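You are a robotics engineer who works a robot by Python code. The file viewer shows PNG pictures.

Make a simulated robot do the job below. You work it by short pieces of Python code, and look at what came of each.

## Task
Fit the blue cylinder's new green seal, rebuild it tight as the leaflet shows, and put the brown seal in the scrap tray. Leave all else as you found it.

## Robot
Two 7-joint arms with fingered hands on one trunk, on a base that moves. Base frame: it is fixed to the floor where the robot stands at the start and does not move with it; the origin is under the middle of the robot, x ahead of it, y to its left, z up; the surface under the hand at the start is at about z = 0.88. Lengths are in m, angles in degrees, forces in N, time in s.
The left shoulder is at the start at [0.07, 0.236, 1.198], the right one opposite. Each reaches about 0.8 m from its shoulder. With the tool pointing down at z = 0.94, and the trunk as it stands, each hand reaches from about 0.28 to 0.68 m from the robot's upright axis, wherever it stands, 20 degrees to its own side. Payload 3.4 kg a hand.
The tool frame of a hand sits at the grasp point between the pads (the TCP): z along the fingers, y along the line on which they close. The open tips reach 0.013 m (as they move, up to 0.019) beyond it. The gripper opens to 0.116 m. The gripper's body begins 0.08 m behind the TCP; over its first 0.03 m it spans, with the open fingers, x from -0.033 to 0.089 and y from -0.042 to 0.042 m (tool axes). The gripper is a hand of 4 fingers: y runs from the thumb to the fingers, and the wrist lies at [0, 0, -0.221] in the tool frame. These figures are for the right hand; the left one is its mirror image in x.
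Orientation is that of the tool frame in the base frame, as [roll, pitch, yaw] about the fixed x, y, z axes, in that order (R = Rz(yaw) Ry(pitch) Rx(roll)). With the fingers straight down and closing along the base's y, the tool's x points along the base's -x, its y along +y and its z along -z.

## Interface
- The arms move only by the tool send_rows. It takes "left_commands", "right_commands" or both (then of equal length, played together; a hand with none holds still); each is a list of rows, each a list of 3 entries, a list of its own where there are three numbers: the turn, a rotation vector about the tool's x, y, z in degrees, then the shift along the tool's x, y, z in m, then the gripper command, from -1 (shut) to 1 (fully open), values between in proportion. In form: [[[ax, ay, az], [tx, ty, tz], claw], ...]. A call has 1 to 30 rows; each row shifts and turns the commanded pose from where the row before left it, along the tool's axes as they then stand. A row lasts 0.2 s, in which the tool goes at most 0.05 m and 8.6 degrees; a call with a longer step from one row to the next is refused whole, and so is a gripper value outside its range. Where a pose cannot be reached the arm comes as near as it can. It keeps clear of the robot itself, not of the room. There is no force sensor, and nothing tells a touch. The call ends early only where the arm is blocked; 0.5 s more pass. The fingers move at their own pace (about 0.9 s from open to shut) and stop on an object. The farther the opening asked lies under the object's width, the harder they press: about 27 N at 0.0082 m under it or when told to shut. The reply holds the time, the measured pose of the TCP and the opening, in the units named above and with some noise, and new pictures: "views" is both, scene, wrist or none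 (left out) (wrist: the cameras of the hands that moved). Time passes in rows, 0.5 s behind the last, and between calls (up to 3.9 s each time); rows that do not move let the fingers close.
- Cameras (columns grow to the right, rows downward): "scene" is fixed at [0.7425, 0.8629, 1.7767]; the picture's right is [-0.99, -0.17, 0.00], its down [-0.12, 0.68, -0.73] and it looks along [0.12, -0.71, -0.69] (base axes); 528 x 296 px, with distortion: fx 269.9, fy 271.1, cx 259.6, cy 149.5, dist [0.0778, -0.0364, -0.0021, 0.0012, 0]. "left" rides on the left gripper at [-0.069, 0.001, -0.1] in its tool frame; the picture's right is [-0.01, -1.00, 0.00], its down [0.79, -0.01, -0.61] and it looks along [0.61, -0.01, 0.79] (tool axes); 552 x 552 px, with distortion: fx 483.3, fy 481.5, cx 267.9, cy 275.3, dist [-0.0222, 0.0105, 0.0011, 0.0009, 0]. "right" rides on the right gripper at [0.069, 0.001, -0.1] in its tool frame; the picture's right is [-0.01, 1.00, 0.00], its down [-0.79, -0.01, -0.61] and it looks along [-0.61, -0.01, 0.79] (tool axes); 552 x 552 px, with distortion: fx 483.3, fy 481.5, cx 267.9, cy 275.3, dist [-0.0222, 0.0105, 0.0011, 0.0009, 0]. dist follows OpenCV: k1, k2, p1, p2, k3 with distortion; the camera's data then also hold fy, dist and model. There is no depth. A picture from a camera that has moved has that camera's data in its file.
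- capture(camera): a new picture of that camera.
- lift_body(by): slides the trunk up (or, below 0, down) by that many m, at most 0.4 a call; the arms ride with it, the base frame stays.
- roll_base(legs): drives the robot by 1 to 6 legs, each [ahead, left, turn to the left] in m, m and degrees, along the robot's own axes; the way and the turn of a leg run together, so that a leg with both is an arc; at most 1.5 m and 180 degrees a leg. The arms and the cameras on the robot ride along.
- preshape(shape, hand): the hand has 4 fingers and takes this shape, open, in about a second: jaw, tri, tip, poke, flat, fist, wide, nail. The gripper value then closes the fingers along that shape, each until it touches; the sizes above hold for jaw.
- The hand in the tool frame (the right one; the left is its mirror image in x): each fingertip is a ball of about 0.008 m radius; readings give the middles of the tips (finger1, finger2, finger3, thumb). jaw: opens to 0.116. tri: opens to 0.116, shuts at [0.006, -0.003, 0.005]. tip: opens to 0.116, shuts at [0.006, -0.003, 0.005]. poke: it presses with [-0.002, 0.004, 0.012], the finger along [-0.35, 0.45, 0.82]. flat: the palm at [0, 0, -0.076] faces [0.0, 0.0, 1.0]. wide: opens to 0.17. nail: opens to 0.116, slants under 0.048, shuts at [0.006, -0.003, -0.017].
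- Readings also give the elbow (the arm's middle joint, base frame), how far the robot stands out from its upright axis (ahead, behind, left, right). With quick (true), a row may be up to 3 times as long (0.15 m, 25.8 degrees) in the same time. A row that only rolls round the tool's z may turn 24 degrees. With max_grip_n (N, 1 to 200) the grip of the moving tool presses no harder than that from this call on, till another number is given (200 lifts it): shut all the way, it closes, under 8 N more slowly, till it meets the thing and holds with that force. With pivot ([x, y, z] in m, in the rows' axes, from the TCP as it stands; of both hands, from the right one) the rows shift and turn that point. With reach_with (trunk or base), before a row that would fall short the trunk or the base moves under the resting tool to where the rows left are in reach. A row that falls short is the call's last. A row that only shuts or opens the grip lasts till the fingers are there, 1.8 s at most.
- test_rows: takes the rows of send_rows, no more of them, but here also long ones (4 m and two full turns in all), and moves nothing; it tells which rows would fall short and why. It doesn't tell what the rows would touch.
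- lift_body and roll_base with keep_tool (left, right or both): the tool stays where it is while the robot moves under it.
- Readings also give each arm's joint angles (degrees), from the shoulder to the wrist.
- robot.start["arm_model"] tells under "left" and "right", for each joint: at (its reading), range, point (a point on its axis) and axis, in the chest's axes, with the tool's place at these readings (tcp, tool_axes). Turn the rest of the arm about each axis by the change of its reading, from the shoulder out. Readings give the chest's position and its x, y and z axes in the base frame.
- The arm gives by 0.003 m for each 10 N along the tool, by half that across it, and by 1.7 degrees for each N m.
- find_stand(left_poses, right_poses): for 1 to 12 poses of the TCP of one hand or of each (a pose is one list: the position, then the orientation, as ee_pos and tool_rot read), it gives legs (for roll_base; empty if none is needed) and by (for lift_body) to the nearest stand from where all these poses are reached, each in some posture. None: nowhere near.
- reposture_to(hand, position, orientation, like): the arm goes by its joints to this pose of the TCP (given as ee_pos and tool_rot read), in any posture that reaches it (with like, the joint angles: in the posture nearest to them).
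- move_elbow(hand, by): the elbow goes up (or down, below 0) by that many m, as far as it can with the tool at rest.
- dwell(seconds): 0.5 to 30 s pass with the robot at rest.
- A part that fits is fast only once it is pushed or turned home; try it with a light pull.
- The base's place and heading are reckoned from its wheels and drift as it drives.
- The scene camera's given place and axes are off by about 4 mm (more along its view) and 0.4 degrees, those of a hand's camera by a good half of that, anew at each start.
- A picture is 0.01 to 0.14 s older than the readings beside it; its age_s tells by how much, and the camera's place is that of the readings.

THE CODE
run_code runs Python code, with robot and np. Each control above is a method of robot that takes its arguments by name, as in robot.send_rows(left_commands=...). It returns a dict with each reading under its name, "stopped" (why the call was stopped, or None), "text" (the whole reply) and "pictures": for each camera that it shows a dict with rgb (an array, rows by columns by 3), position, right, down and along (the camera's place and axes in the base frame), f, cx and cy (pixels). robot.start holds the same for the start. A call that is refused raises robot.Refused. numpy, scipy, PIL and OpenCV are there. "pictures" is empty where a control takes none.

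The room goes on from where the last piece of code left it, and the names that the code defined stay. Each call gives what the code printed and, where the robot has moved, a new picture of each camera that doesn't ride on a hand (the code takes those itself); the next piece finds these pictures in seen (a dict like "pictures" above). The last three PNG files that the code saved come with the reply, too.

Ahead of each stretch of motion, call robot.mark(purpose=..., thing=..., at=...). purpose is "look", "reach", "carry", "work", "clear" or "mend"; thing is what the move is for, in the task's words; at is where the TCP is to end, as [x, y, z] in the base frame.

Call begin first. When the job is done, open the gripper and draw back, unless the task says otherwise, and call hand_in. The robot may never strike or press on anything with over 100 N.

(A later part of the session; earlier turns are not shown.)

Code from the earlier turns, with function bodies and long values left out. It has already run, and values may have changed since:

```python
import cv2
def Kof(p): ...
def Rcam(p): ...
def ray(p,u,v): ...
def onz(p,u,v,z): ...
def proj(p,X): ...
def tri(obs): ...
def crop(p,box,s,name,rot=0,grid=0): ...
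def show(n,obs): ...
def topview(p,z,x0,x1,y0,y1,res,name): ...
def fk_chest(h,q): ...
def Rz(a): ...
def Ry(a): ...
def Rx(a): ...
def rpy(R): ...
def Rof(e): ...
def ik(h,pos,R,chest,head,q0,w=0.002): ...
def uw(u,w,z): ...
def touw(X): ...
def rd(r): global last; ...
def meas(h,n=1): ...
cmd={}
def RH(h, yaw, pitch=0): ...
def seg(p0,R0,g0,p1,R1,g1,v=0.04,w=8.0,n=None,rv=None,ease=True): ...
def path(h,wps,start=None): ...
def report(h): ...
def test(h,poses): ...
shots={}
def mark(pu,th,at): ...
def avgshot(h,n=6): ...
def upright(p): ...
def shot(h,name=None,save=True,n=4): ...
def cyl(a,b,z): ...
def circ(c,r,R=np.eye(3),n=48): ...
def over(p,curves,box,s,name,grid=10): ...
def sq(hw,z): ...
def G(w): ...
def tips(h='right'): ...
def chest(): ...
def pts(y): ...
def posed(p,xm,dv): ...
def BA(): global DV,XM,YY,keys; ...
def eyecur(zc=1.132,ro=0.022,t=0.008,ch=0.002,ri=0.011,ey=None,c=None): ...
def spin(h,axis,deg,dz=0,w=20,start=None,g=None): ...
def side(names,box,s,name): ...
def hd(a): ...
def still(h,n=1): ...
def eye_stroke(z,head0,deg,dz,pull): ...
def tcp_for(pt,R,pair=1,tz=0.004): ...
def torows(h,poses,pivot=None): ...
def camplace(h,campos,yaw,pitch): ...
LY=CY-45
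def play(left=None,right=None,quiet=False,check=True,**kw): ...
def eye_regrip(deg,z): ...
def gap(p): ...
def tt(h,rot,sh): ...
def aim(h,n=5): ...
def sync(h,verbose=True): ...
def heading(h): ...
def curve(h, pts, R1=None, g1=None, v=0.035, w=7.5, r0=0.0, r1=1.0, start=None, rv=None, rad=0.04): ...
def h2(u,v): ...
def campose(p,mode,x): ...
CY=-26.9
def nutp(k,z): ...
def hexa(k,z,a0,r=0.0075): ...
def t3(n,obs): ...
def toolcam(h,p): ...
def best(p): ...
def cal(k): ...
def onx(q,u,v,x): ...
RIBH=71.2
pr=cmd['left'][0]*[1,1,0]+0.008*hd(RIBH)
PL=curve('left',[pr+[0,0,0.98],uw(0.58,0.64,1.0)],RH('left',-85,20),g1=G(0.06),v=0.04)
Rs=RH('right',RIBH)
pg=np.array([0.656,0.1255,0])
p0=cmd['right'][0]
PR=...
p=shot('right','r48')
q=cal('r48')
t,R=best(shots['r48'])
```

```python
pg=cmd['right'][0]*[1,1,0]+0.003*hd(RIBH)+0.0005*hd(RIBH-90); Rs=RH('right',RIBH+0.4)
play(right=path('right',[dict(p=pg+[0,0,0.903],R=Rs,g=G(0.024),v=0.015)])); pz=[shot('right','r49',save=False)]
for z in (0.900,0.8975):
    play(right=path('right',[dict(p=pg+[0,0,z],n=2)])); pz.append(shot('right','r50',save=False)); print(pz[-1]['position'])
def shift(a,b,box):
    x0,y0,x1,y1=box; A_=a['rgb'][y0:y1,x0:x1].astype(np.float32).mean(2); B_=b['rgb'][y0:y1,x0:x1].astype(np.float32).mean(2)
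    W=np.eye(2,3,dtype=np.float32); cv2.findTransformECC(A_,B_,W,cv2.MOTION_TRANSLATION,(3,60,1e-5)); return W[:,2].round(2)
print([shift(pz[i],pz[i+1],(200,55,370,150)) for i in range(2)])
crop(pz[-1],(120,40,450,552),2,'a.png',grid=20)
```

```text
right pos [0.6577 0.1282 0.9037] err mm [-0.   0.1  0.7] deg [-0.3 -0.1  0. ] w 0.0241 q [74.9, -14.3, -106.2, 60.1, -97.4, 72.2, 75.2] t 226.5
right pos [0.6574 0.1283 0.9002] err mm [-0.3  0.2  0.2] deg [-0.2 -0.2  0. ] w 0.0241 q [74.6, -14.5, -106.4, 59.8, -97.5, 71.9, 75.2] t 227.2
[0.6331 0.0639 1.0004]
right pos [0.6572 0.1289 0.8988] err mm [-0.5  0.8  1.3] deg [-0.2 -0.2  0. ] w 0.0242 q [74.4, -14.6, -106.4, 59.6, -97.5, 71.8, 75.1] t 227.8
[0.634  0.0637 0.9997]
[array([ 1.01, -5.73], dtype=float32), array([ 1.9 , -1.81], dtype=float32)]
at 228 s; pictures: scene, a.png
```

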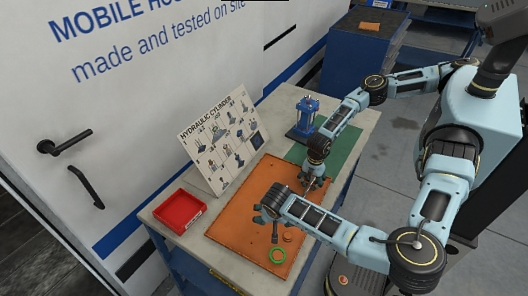

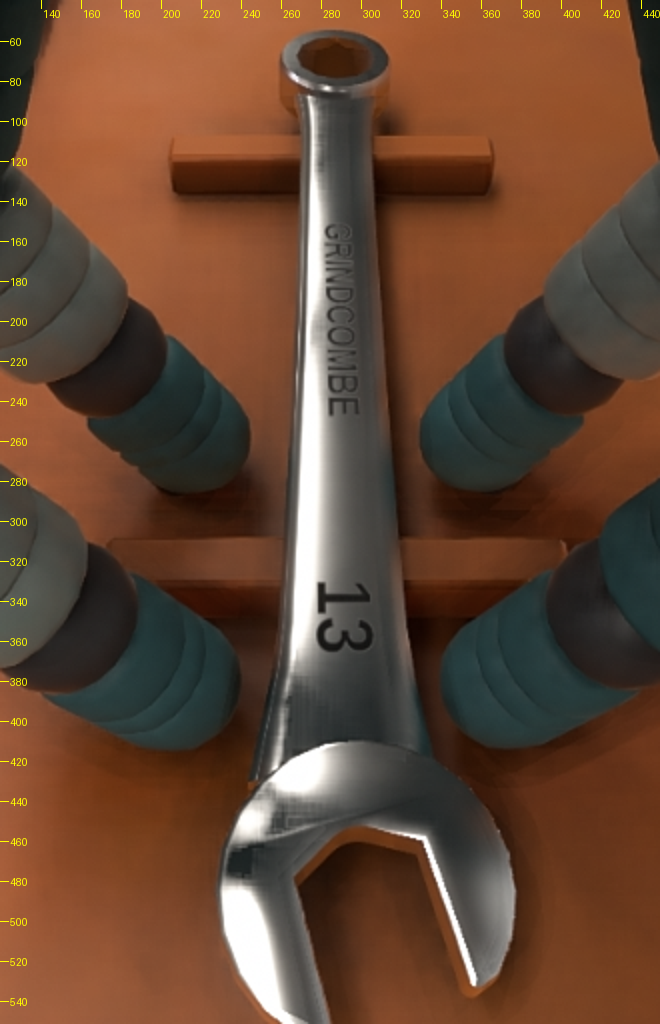

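```python
RIB_GRASP=(pg+[0,0,0.8992],Rs)
mark('carry','spanner',nutp('NR',1.09)+0.107*hd(CY+210))
play(right=path('right',[dict(p=RIB_GRASP[0],n=1),dict(g=-1,n=1)]),max_grip_n=200); tips(); shot('right','r51',save=False)
play(right=path('right',[dict(p=pg+[0,0,0.925],v=0.008)])); tips(); shot('right','r52',save=False); shot('left','l38',save=False)
side(['r51','r52'],(170,30,400,552),2,'a.png'); crop(shots['l38'],(130,20,450,330),2,'b.png',grid=20)
```

```text
right pos [0.6584 0.1284 0.8983] err mm [ 0.7  0.3 -0.9] deg [-0.2  0.1  0.1] w 0.0088 q [74.3, -14.7, -106.4, 59.2, -97.4, 71.9, 74.7] t 229.2
[[0.0191, 0.0038, 0.0009], [-0.0189, 0.0055, 0.0012], [-0.0188, -0.0041, 0.0011], [0.0182, -0.005, 0.0015]]
right pos [0.6582 0.1277 0.9256] err mm [ 0.5 -0.4  0.6] deg [-0.3  0.1  0.1] w 0.0078 q [77.4, -13.2, -104.5, 63.2, -96.2, 74.3, 76.2] t 233.9
[[0.0191, 0.0038, 0.0009], [-0.0185, 0.0053, 0.0024], [-0.0194, 0.0008, -0.0006], [0.0182, -0.005, 0.0015]]
at 239 s; pictures: scene, a.png, b.png
```

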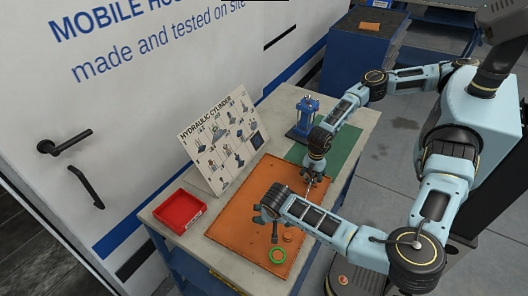

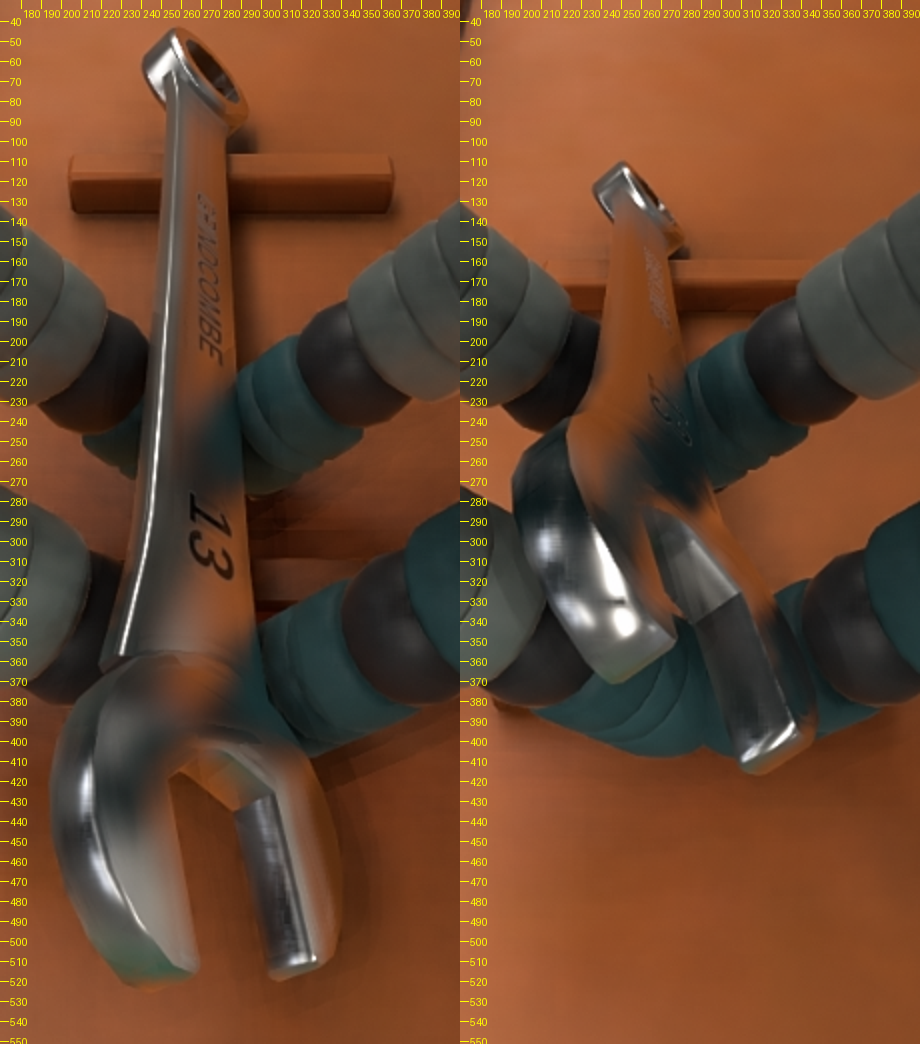

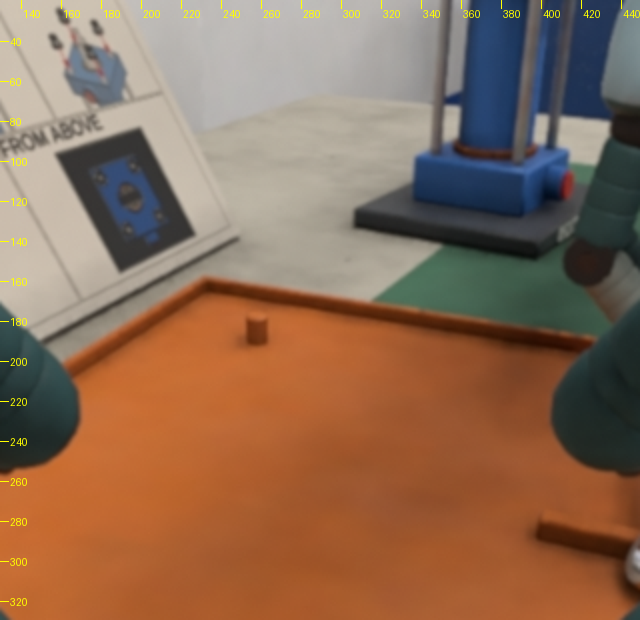

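```python
mark('mend','spanner',RIB_GRASP[0])
play(right=path('right',[dict(p=pg+[0,0,0.900],v=0.005)])); shot('right','r53',save=False)
play(right=path('right',[dict(g=G(0.006),n=1),dict(g=G(0.022),n=8,ease=False)])); tips(); shot('right','r54',save=False)
side(['r53','r54'],(170,30,400,552),2,'a.png')
```

```text
right pos [0.6586 0.1279 0.9002] err mm [ 0.9 -0.2  0.2] deg [-0.2 -0.   0.1] w 0.0078 q [74.5, -14.5, -106.3, 59.5, -97.4, 72.0, 74.7] t 241.9
right pos [0.6581 0.1282 0.9003] err mm [0.4 0.1 0.3] deg [-0.2 -0.   0.1] w 0.0202 q [74.5, -14.5, -106.3, 59.6, -97.4, 72.0, 74.8] t 247.4
[[0.0188, 0.0191, 0.0049], [-0.0188, 0.0189, 0.005], [-0.0195, -0.0188, 0.0057], [0.0188, -0.019, 0.0052]]
at 247 s; pictures: scene, a.png
```

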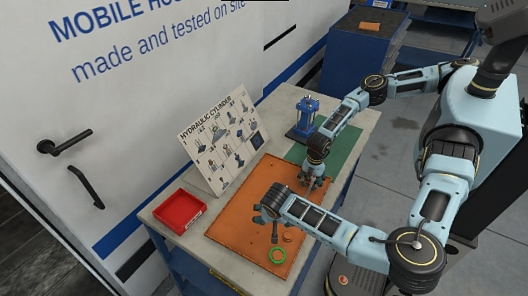

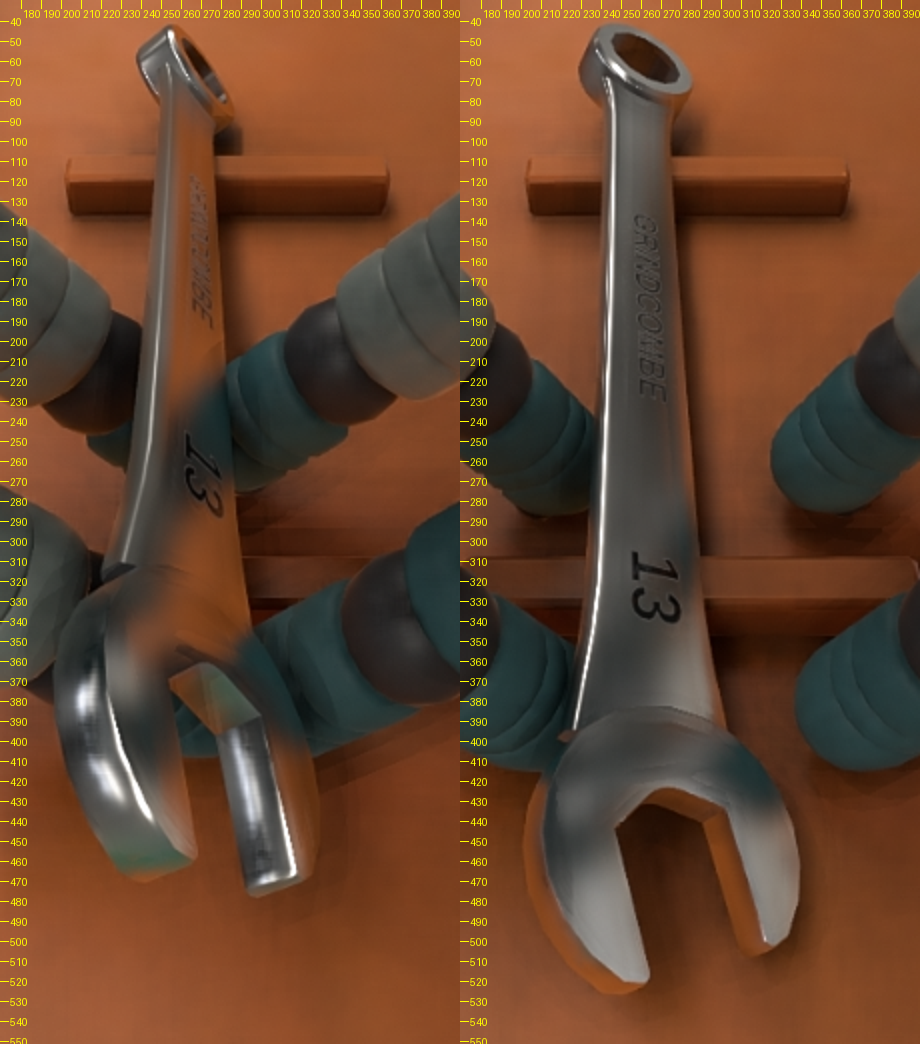

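```python
play(right=path('right',[dict(g=G(0.034),n=4,ease=False)])); sync('right'); p=shot('right','r55',save=False); p['aim']=cmd['right']
crop(p,(170,30,400,552),2,'a.png',grid=10)
shots['r49']['aim']=shots['r49']['cmd']
def match(ka,kb,u,v,z0,half=14):
    # plane sweep: height of the patch around (u,v) of view ka
    A_,B_=cal(ka),cal(kb); us,vs=np.meshgrid(np.arange(u-half,u+half+1),np.arange(v-half,v+half+1))
    a=A_['rgb'][vs,us].mean(2); res=[]
    rays=np.array([ray(A_,x,y)[1] for x,y in zip(us.ravel(),vs.ravel())]); o=A_['position']
    for z in np.arange(z0-0.008,z0+0.008,0.0004):
        Pw=o+rays*((z-o[2])/rays[:,2])[:,None]; uv=proj(B_,Pw).astype(np.float32).reshape(us.shape+(2,)); b_=-2
        for du in np.arange(-4,4.1,1):
            b=cv2.remap(B_['rgb'],uv[...,0]+np.float32(du),uv[...,1],cv2.INTER_LINEAR).mean(2)
            hp=lambda m: m-cv2.GaussianBlur(m,(0,0),3)
            b_=max(b_,np.corrcoef(hp(a).ravel(),hp(b).ravel())[0,1])
        res.append((b_,z))
    return max(res)
for n,u,v in [('13',289,417),('GRIND',286,270),('COMBE',288,315),('ring',284,167),('rib2top',235,205),('rib1',250,385)]: print(n,match('r48','r49',u,v,0.896,half=12 if 'rib' not in n else 5))
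```

```text
right pos [0.6582 0.1282 0.9004] err mm [0.5 0.1 0.4] deg [-0.2 -0.   0.1] w 0.0328 q [74.5, -14.5, -106.3, 59.6, -97.4, 72.0, 74.8] t 249.2
sync right drift [-0.1  0.1  0.1] [0.   0.   0.01] meas-aim [0.5 0.  0.3]
13 (np.float64(0.7757016537625081), np.float64(0.9039999999999982))
GRIND (np.float64(0.8616952647757262), np.float64(0.9023999999999984))
COMBE (np.float64(0.944067201291287), np.float64(0.9035999999999983))
ring (np.float64(0.35592501927451353), np.float64(0.8911999999999997))
rib2top (np.float64(0.8677548473848542), np.float64(0.897599999999999))
rib1 (np.float64(0.804888423721309), np.float64(0.9031999999999983))
at 249 s; pictures: scene, a.png
```

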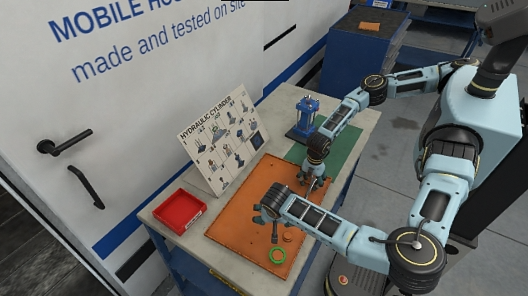

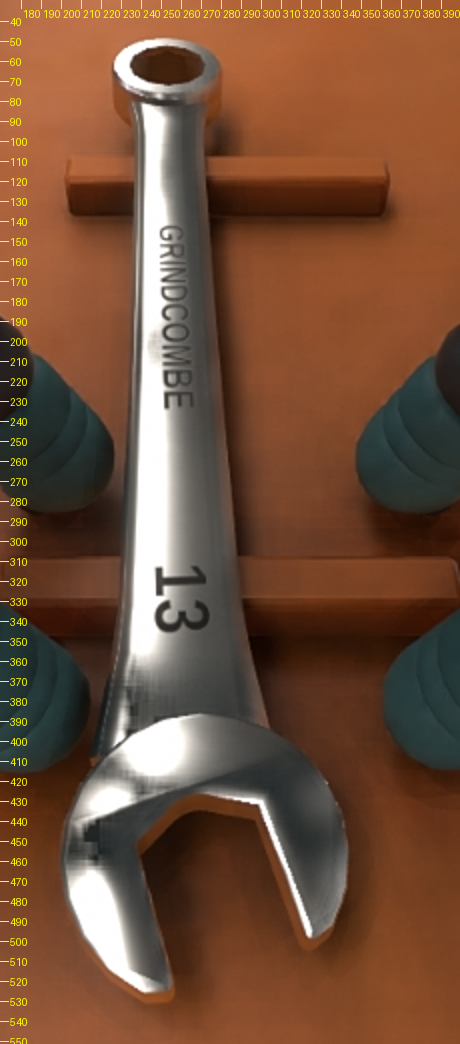

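```python
q=toolcam('right',shots['r55'])
def ontz(q,u,v,z): o,d=ray(q,u,v); return o+d*(z-o[2])/d[2]
a=ontz(q,252.5,61,0.0008); b=ontz(q,(227+289)/2,320,0.003); c=ontz(q,(235+269)/2,160,0.003); n_=ontz(q,265,387,0.002); print(a,b,c,n_)
ang=np.degrees(np.arctan2(*(a-b)[[1,0]]*[1,-1])); print(ang)
p0,R0=cmd['right']; ringW=p0+R0@a; dW=R0@((a-b)*[1,1,0]); hs=np.degrees(np.arctan2(dW[1],dW[0])); print(hs)
pg=(ringW-0.1085*hd(hs))*[1,1,0]; Rs=RH('right',hs); print(R0.T@(pg+[0,0,.9]-p0))
play(right=path('right',[dict(p=pg+[0,0,0.9012],R=Rs,n=2),dict(g=G(0.021),n=1)])); shot('right','r56',save=False)
play(right=path('right',[dict(g=-1,n=1)]),max_grip_n=6); tips(); shot('right','r57',save=False)
side(['r56','r57'],(190,30,390,552),2,'a.png')
```

```text
[-0.1149713   0.01230939  0.0008    ] [0.002601   0.00757787 0.003     ] [-0.05820541  0.01090042  0.003     ] [0.02088445 0.00555341 0.002     ]
2.304538019754153
73.91791966155061
[-6.55904978e-03  7.94650672e-03  1.00000000e-04]
right pos [0.6506 0.1363 0.9014] err mm [-1.6 -0.6  0.2] deg [-0.2  0.1 -0.2] w 0.0211 q [74.4, -15.5, -106.5, 59.9, -97.4, 72.3, 74.1] t 251.2
right pos [0.6522 0.137  0.9022] err mm [-0.   0.1  1. ] deg [-0.2 -0.  -0.2] w 0.0099 q [74.5, -15.5, -106.4, 59.9, -97.4, 72.3, 74.1] t 252.0
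[[0.0187, 0.015, 0.0054], [-0.0185, 0.014, 0.0049], [-0.0189, -0.0134, 0.0046], [0.0189, -0.0149, 0.0047]]
at 252 s; pictures: scene, a.png
```

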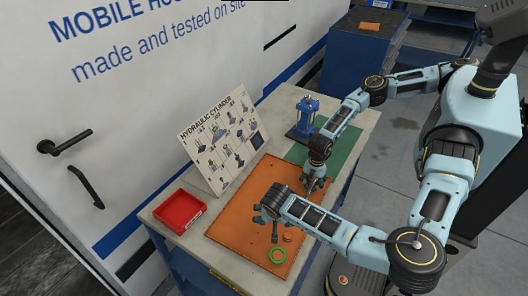

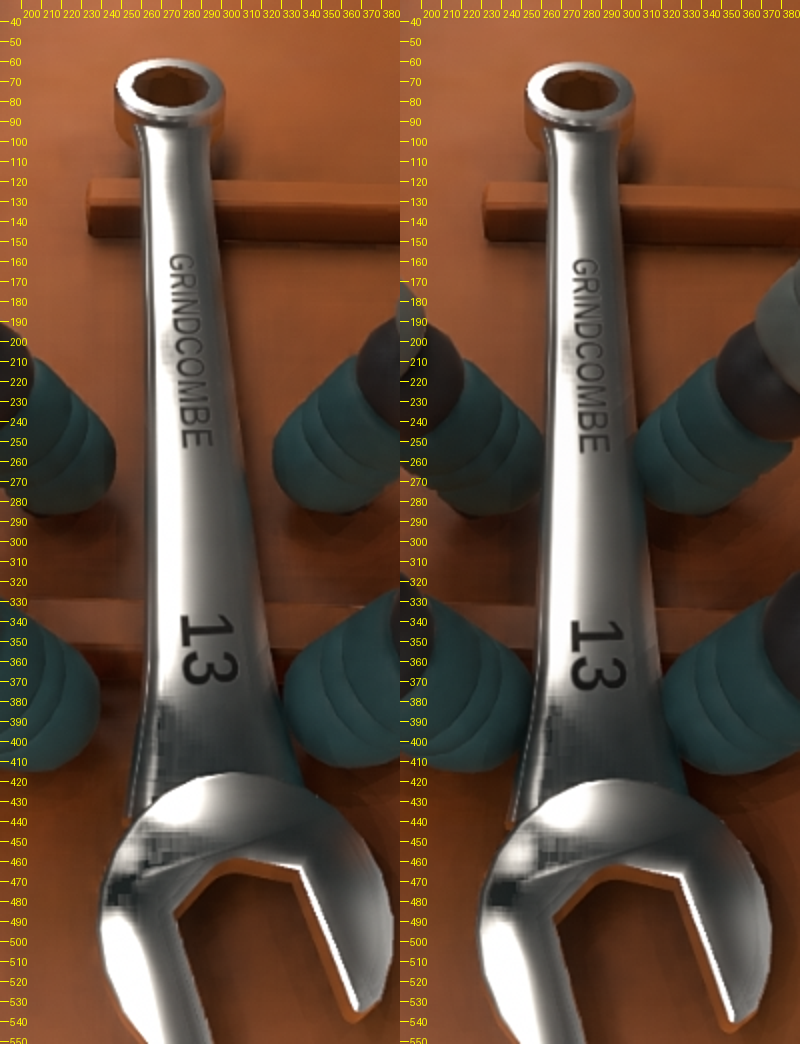

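```python
RIB_GRASP=(cmd['right'][0].copy(),cmd['right'][1].copy())
q=toolcam('right',shots['r57']); print(proj(q,[[0.019,0,0.0045],[-0.019,0,0.0045],[0,0,0.0055],[0,0,0.0745],[-0.108,0,0.001]]).round(1))
mark('carry','spanner',nutp('NR',1.09)+0.107*hd(CY+210))
play(right=path('right',[dict(p=pg+[0,0,0.921],v=0.007)])); tips(); shot('right','r58',save=False)
side(['r57','r58'],(190,30,390,552),2,'a.png')
```

```text
[[289.5 383.6]
 [287.3 256.3]
 [288.3 316.2]
 [286.6 414.8]
 [284.1  71. ]]
right pos [0.6512 0.1369 0.9211] err mm [-1.  -0.   0.1] deg [-0.2  0.1 -0.2] w 0.0108 q [76.8, -14.3, -105.0, 63.1, -96.6, 74.1, 75.4] t 253.5
[[0.0186, 0.0144, 0.0046], [-0.0189, 0.0125, 0.0054], [-0.0191, -0.0121, 0.0042], [0.0179, -0.0137, 0.0052]]
at 253 s; pictures: scene, a.png
```

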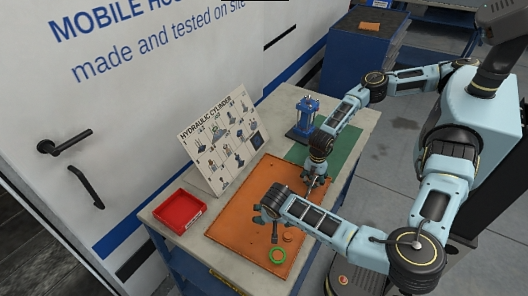

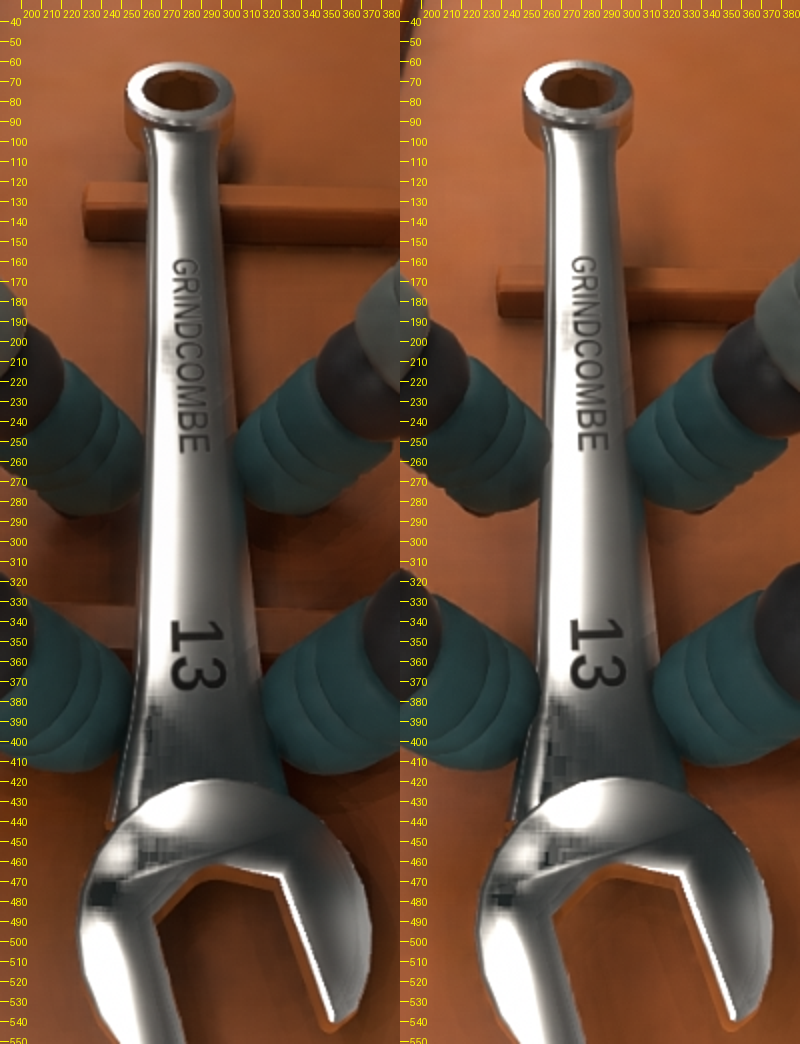

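```python
q=toolcam('right',shots['r58']); RING=ontz(q,279,73,0.0005); print(RING)
SPA=np.degrees(np.arctan2(RING[1],-RING[0]))   # handle's heading relative to the hand's
def span_pose(k,beta,z):
    R=RH('right',beta-180-SPA); return nutp(k,0)-(R@RING)*[1,1,0]+[0,0,z],R
p1,R1=span_pose('NR',CY+210,1.093)
p0=cmd['right'][0]
PR=curve('right',[p0+[0,0,0.06],uw(0.52,0.22,1.11),p1+[-0.02,0.02,0.025],p1],R1,v=0.03,w=6,r0=0.1,r1=0.85)
play(right=PR); tips()
WATCH=camplace('left',cyl(0,0,1.085)-0.26*hd(LY),LY-2,50)
PL=curve('left',[uw(0.56,0.42,1.07),WATCH[0]],WATCH[1],g1=1,v=0.04)
mark('look','spanner on the nut',WATCH[0])
play(left=PL); sync('right'); sync('left')
p=shot('right','r59',save=False); p['aim']=cmd['right']; p=shot('left','l39',save=False); p['aim']=cmd['left']
crop(shots['r59'],(190,20,390,480),2,'a.png',grid=20); crop(shots['l39'],(150,170,552,380),3,'b.png',grid=20)
```

```text
[-0.10571993  0.00196625  0.0005    ]
right pos [ 0.5598 -0.2212  1.0939] err mm [-0.5  1.5  0.9] deg [ 0.2  0.4 -0. ] w 0.0106 q [94.9, 58.4, -92.6, 111.8, -86.9, 90.6, 120.4] t 257.7
[[0.0186, 0.0144, 0.0046], [-0.0185, 0.0125, 0.0043], [-0.0191, -0.0121, 0.0042], [0.0186, -0.014, 0.0049]]
left pos [ 0.6591 -0.0727  1.0719] err mm [-0.   0.2 -1.7] deg [-0.1  0.2  0.2] w 0.1156 q [33.3, 22.4, -47.4, 116.5, -142.5, 68.3, 98.3] t 261.8
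sync right drift [-0.3 -0.2 -0.3] [ 0.    0.   -0.03] meas-aim [-0.1 -0.2 -1.1]
sync left drift [-0.2 -0.2 -0.5] [-0.    0.04 -0.02] meas-aim [ 0.2  0.4 -1.2]
at 262 s; pictures: scene, a.png, b.png
```

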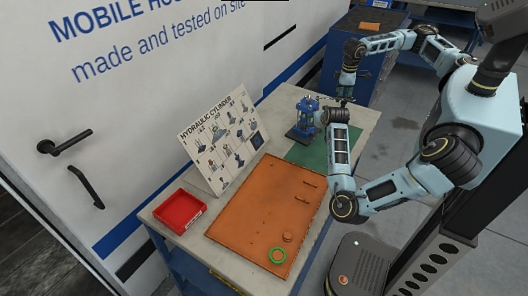

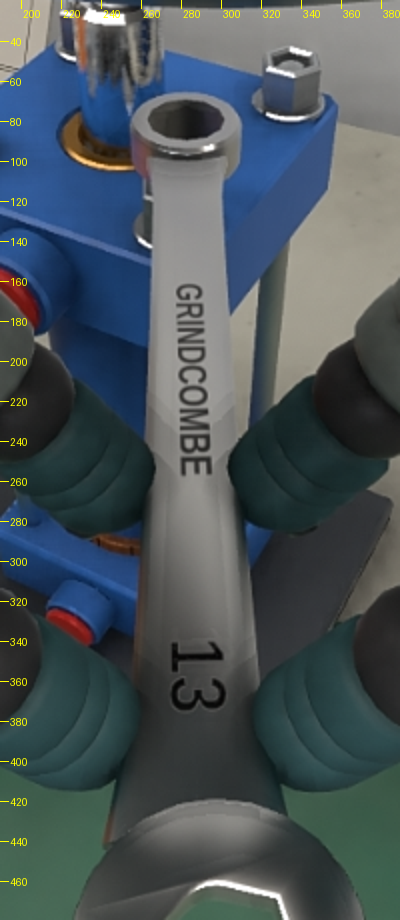

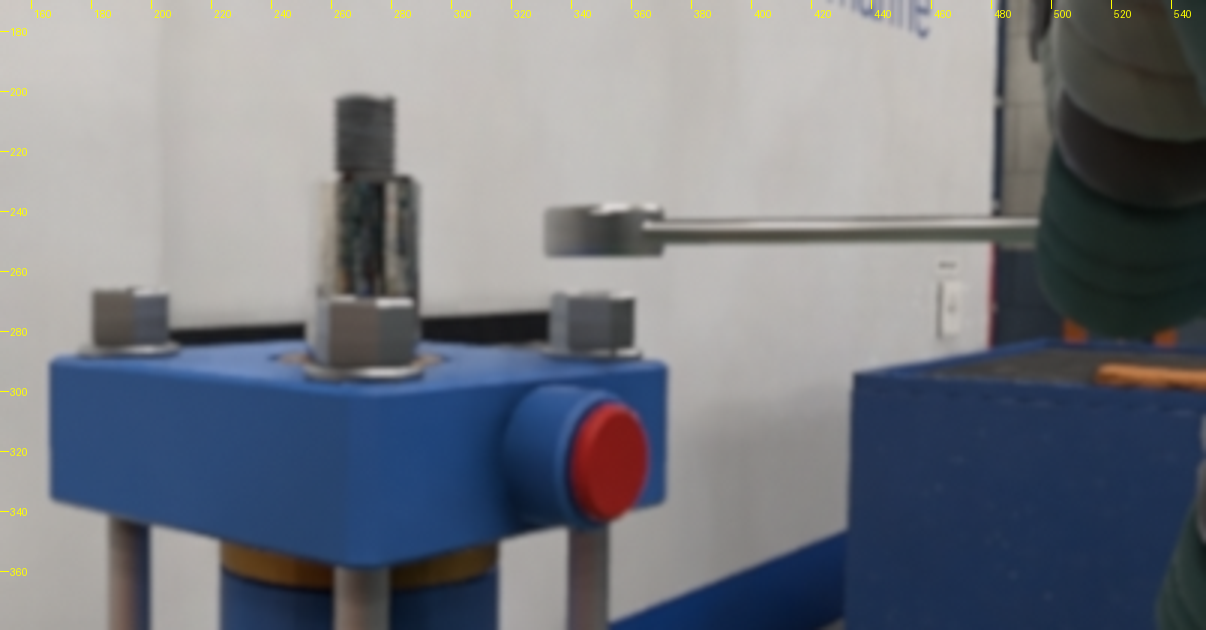

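```python
q=cal('r59'); t,R=best(shots['r59'])
over(q,[hexa('FR',1.0747,0),circ(nutp('FR',1.0632),0.009),circ(nutp('NR',1.0632),0.009),hexa('NR',1.0747,0),circ(cyl(0,0,1.062),0.016),circ(nutp('NR',1.0909),0.0102),sq(0.04,1.062)],(200,20,370,170),6,'a.png')
print(onz(q,282.5,80,1.0909)-nutp('NR',1.0909))
```

```text
[-0.00374258 -0.00223702  0.        ]
at 262 s; pictures: a.png
```

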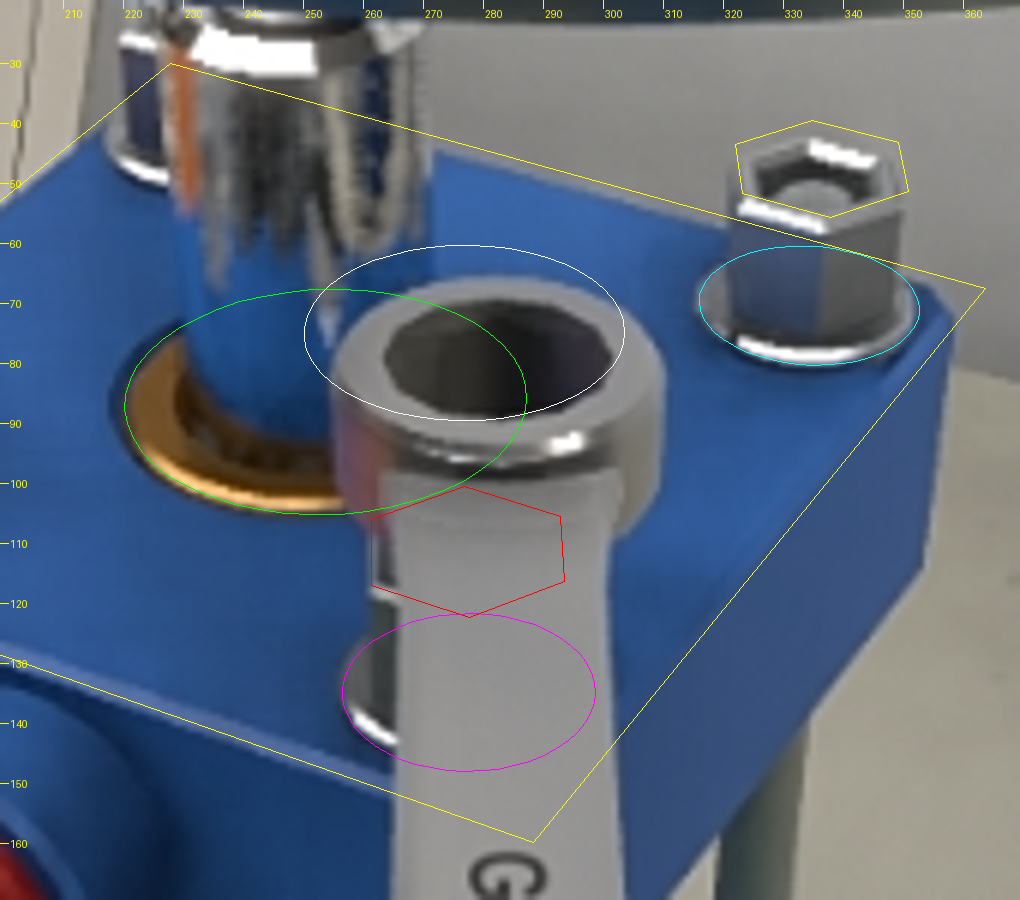

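```python
mark('work','loosen the near right nut with the spanner',cmd['right'][0]-[0,0,0.018])
p1=cmd['right'][0]+[0.0023,0.0021,0]
play(right=path('right',[dict(p=p1-[0,0,0.005],n=2)])); shot('right','r60',save=False); shot('left','l40',save=False)
play(right=path('right',[dict(p=p1-[0,0,0.012],n=4,ease=False)])); tips(); shot('right','r61',save=False); shot('left','l41',save=False)
side(['r60','r61'],(230,40,340,170),4,'a.png'); side(['l40','l41'],(310,225,430,305),5,'b.png')
```

```text
right pos [ 0.563  -0.2204  1.0881] err mm [0.7 0.5 0.4] deg [ 0.1  0.2 -0. ] w 0.0094 q [94.3, 57.7, -92.9, 111.7, -87.7, 89.8, 121.0] t 263.5
right pos [ 0.5629 -0.2193  1.0812] err mm [0.6 1.6 0.5] deg [ 0.1  0.1 -0. ] w 0.0101 q [93.6, 57.8, -93.2, 111.8, -88.4, 89.0, 121.0] t 264.7
[[0.0186, 0.0144, 0.0046], [-0.019, 0.0129, 0.005], [-0.0197, -0.0113, 0.0036], [0.0186, -0.014, 0.0049]]
at 265 s; pictures: scene, a.png, b.png
```

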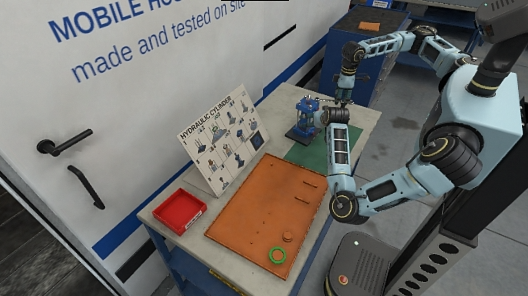

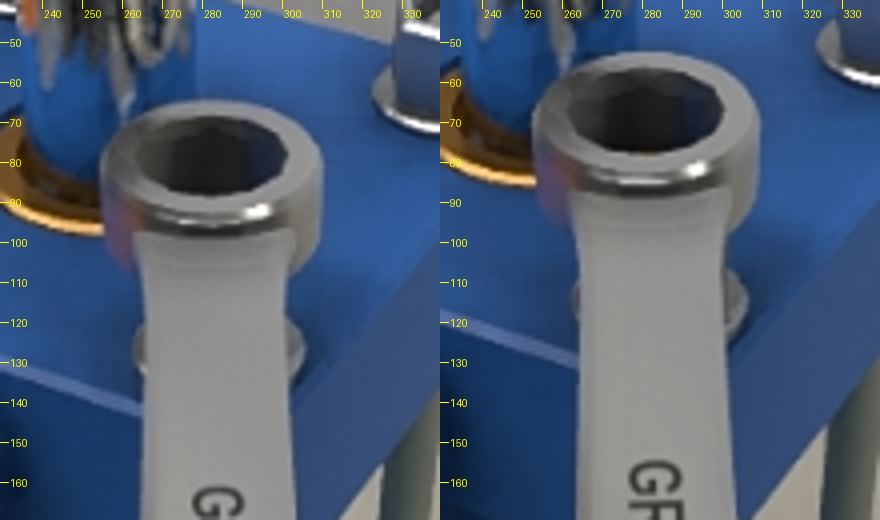

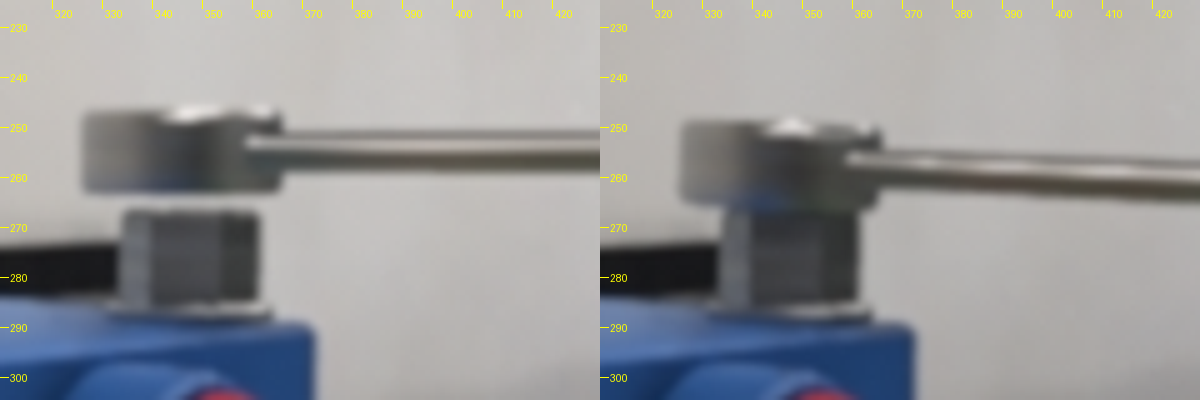

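```python
p1=cmd['right'][0]+[-0.0008,-0.0013,0]
play(right=path('right',[dict(p=p1,n=2)])); shot('right','r62',save=False); shot('left','l42',save=False)
side(['r61','r62'],(230,40,340,170),4,'a.png'); side(['l41','l42'],(310,225,430,305),5,'b.png')
```

```text
right pos [ 0.5628 -0.2218  1.0809] err mm [1.3 0.4 0.2] deg [0.1 0.  0.1] w 0.0095 q [93.5, 58.0, -93.2, 111.8, -88.4, 88.9, 120.7] t 265.6
at 266 s; pictures: scene, a.png, b.png
```

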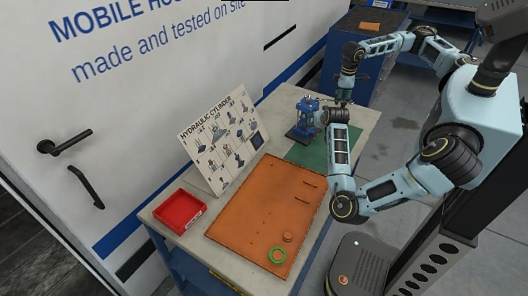

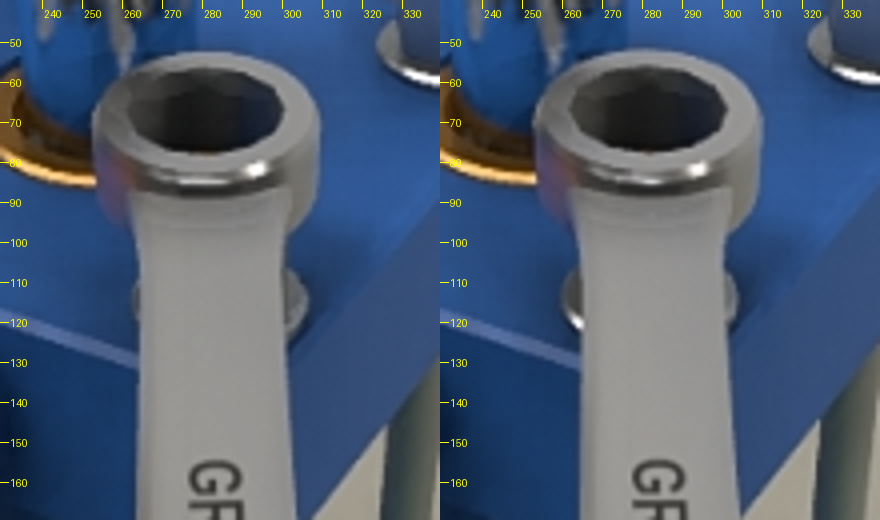

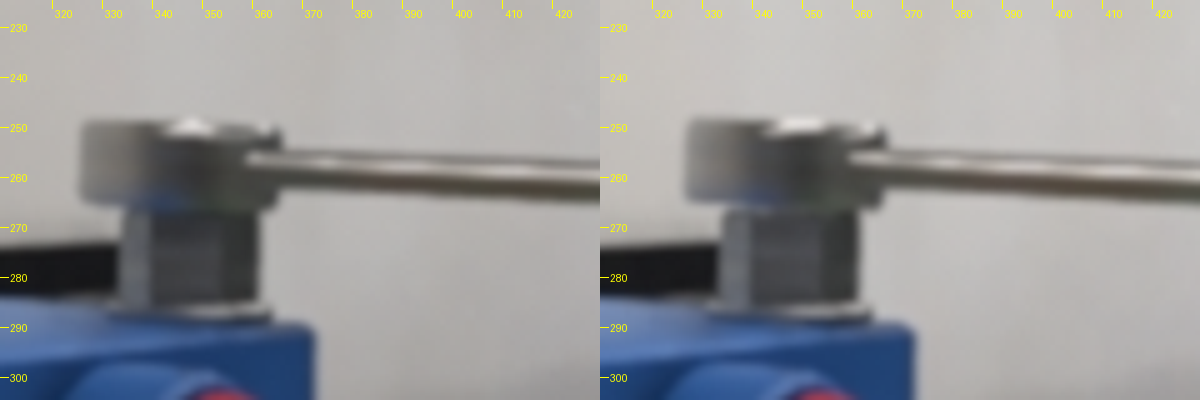

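```python
RINGW=lambda: cmd['right'][0]+cmd['right'][1]@RING
RING=cmd['right'][1].T@(nutp('NR',cmd['right'][0][2])-cmd['right'][0]); print(RING)
def ringrow(p):
    g=p['rgb'].astype(float).mean(2); return g
for i in range(4):
    play(right=spin('right',nutp('NR',0),8,0,w=1.4),quiet=True); p=shot('left','l43',save=False); shot('right','r63',save=False)
    col=p['rgb'].astype(float).mean(2)[235:270,332:340].mean(1); top=235+np.argmax(col<col[:5].mean()*0.85); print(i,top)
    if top>252: break
report('right'); tips()
side(['r62','r63'],(230,40,340,170),4,'a.png'); side(['l42','l43'],(310,225,430,305),5,'b.png')
```

```text
[-0.10448258  0.00149815  0.        ]
0 249
1 248
2 248
3 249
right pos [ 0.581  -0.2764  1.0819] err mm [0.9 0.3 1.2] deg [ 0.2 -0.2 -0.2] w 0.0106 q [92.4, 58.7, -91.9, 101.7, -88.9, 89.6, 78.3] t 273.4
[[0.0186, 0.0144, 0.0046], [-0.0192, 0.0128, 0.0051], [-0.0186, -0.0125, 0.004], [0.0186, -0.014, 0.0049]]
at 273 s; pictures: scene, a.png, b.png
```

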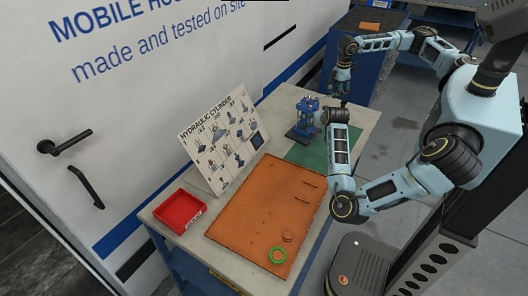

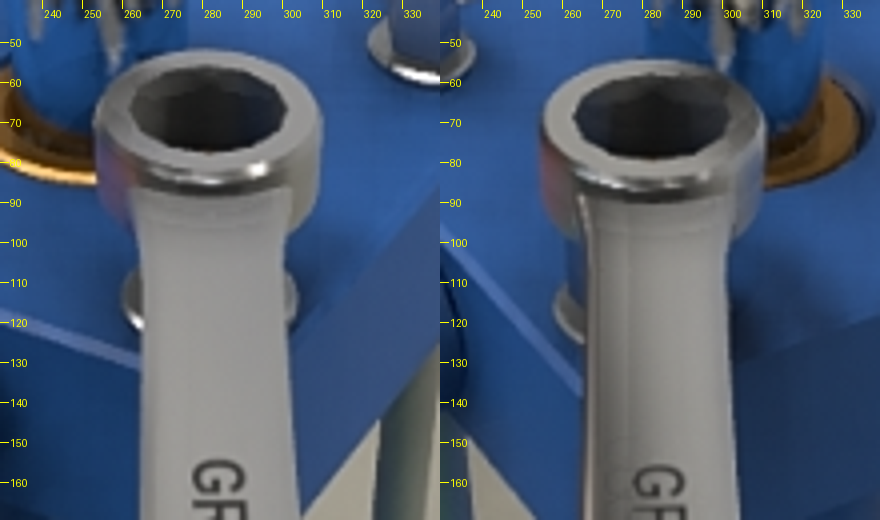

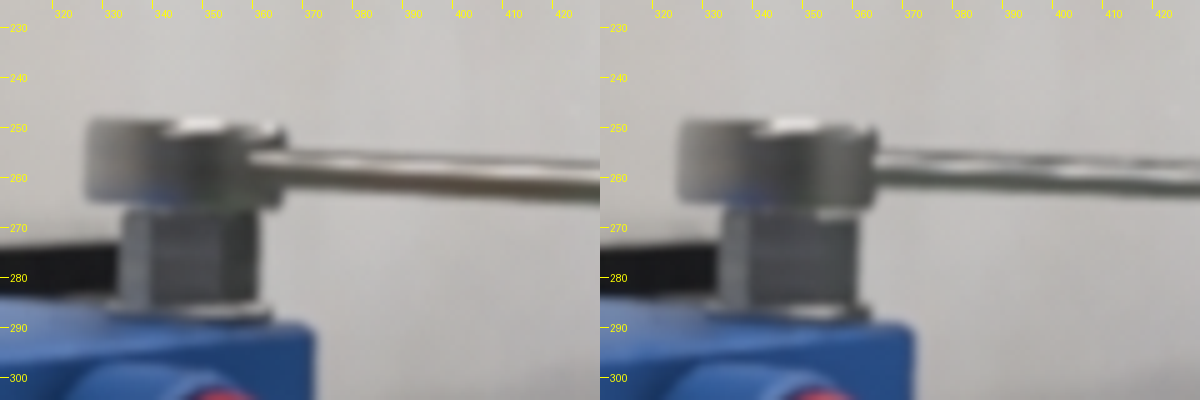

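```python
p0,R0=cmd['right']; RING=np.array([-0.1048,0.0016,0.0061])   # ring's underside centre in the tool frame
rw=p0+R0@RING; print(rw)
hh=CY+240-180-SPA
R1=RH('right',hh,-2.6)
rw1=rw+0.00105*hd(hh+90)-0.0012*hd(hh)+[0,0,0.0012]
play(right=path('right',[dict(p=rw1-R1@RING,R=R1,n=3)])); shot('right','r64',save=False); shot('left','l44',save=False)
side(['r63','r64'],(230,40,340,170),4,'a.png'); side(['l43','l44'],(310,225,470,305),4,'b.png')
```

```text
[ 0.66605787 -0.21673563  1.074575  ]
right pos [ 0.5771 -0.2714  1.0868] err mm [0.3 1.8 0.2] deg [ 0.1 -0.  -0.2] w 0.0108 q [93.2, 57.0, -92.1, 101.5, -88.6, 92.6, 81.7] t 274.7
at 275 s; pictures: scene, a.png, b.png
```

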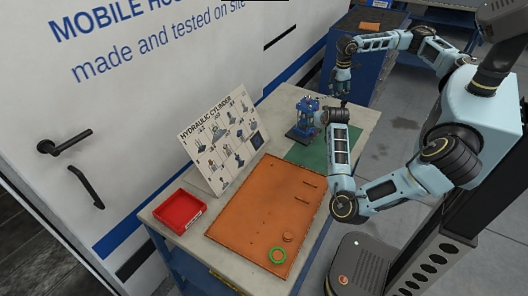

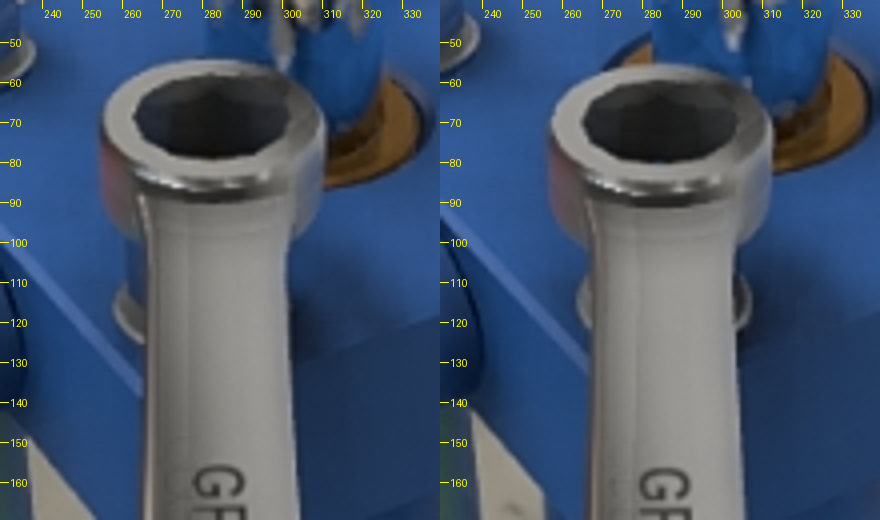

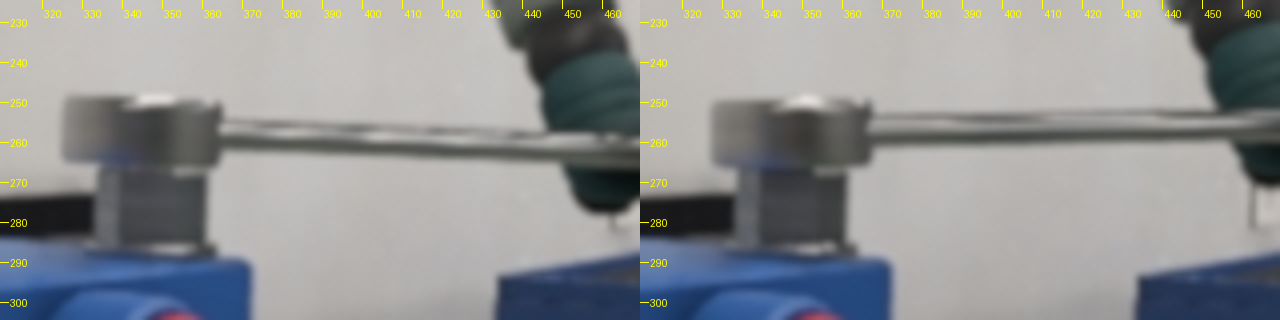

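```python
play(right=path('right',[dict(p=cmd['right'][0]-[0,0,0.003],n=3,ease=False)])); shot('right','r65',save=False); shot('left','l45',save=False)
side(['r64','r65'],(230,40,340,170),4,'a.png'); side(['l44','l45'],(310,225,470,305),4,'b.png')
```

```text
right pos [ 0.5761 -0.2725  1.0844] err mm [-0.7  0.7  0.8] deg [ 0.2 -0.1 -0.3] w 0.0108 q [92.9, 57.1, -92.2, 101.3, -88.8, 92.2, 81.5] t 275.9
at 276 s; pictures: scene, a.png, b.png
```

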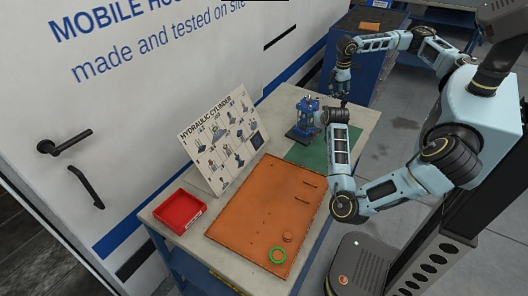

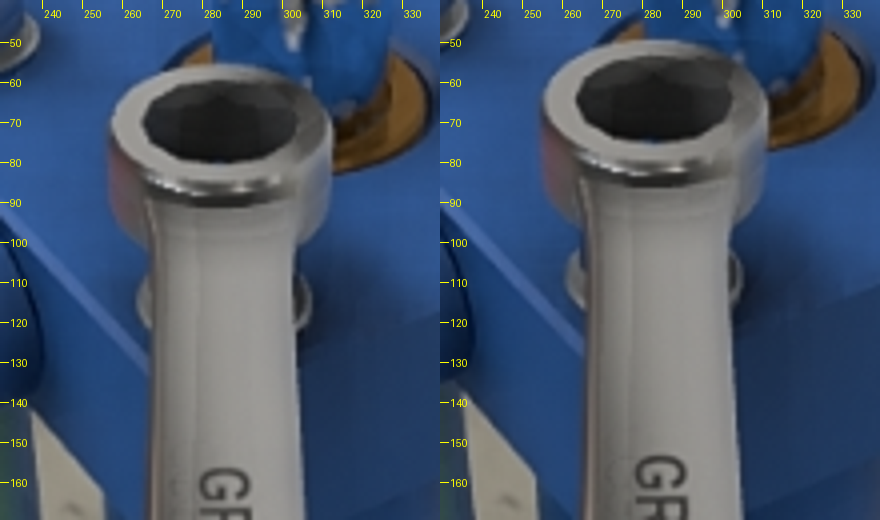

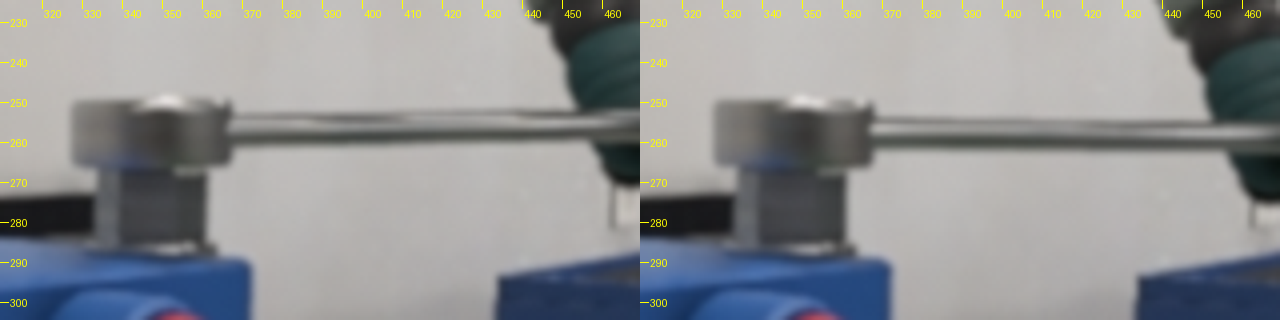

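```python
mark('mend','spanner, to take it by the other end',RIB_GRASP[0])
p0,R0=cmd['right']
PARK=(uw(0.58,0.64,1.02),RH('left',-85,25))
PL=curve('left',[uw(0.56,0.42,1.07),PARK[0]],PARK[1],v=0.04)
PR=path('right',[dict(p=p0+[-0.004,-0.003,0.02],v=0.007)])
play(left=PL,right=PR); shot('right','r66',save=False)
Rr_=RIB_GRASP[1]
PR=curve('right',[uw(0.51,0.12,1.11),RIB_GRASP[0]+[0,0,0.07],RIB_GRASP[0]+[0,0,0.016]],Rr_,v=0.03,w=6,r0=0.05,r1=0.8)
play(right=PR); tips(); shot('right','r67',save=False)
side(['r58','r66','r67'],(200,30,380,552),2,'a.png')
```

```text
left pos [0.7747 0.3809 1.0196] err mm [-0.2 -0.6 -0.4] deg [0.1 0.1 0.1] w 0.1157 q [-19.2, 80.3, 13.2, 99.3, -78.3, 72.6, 28.6] t 280.7
right pos [ 0.5733 -0.2753  1.1037] err mm [0.5 0.9 0.1] deg [-0.  -0.1 -0.3] w 0.01 q [97.2, 58.1, -94.1, 101.7, -86.3, 93.6, 80.8] t 280.7
right pos [0.6519 0.1393 0.9161] err mm [-0.3  2.4 -1.1] deg [-0.1  0.  -0. ] w 0.01 q [75.9, -14.7, -104.4, 62.3, -97.5, 74.3, 74.9] t 285.5
[[0.0186, 0.0144, 0.0046], [-0.0192, 0.0128, 0.0051], [-0.0186, -0.0125, 0.004], [0.0186, -0.014, 0.0049]]
at 285 s; pictures: scene, a.png
```

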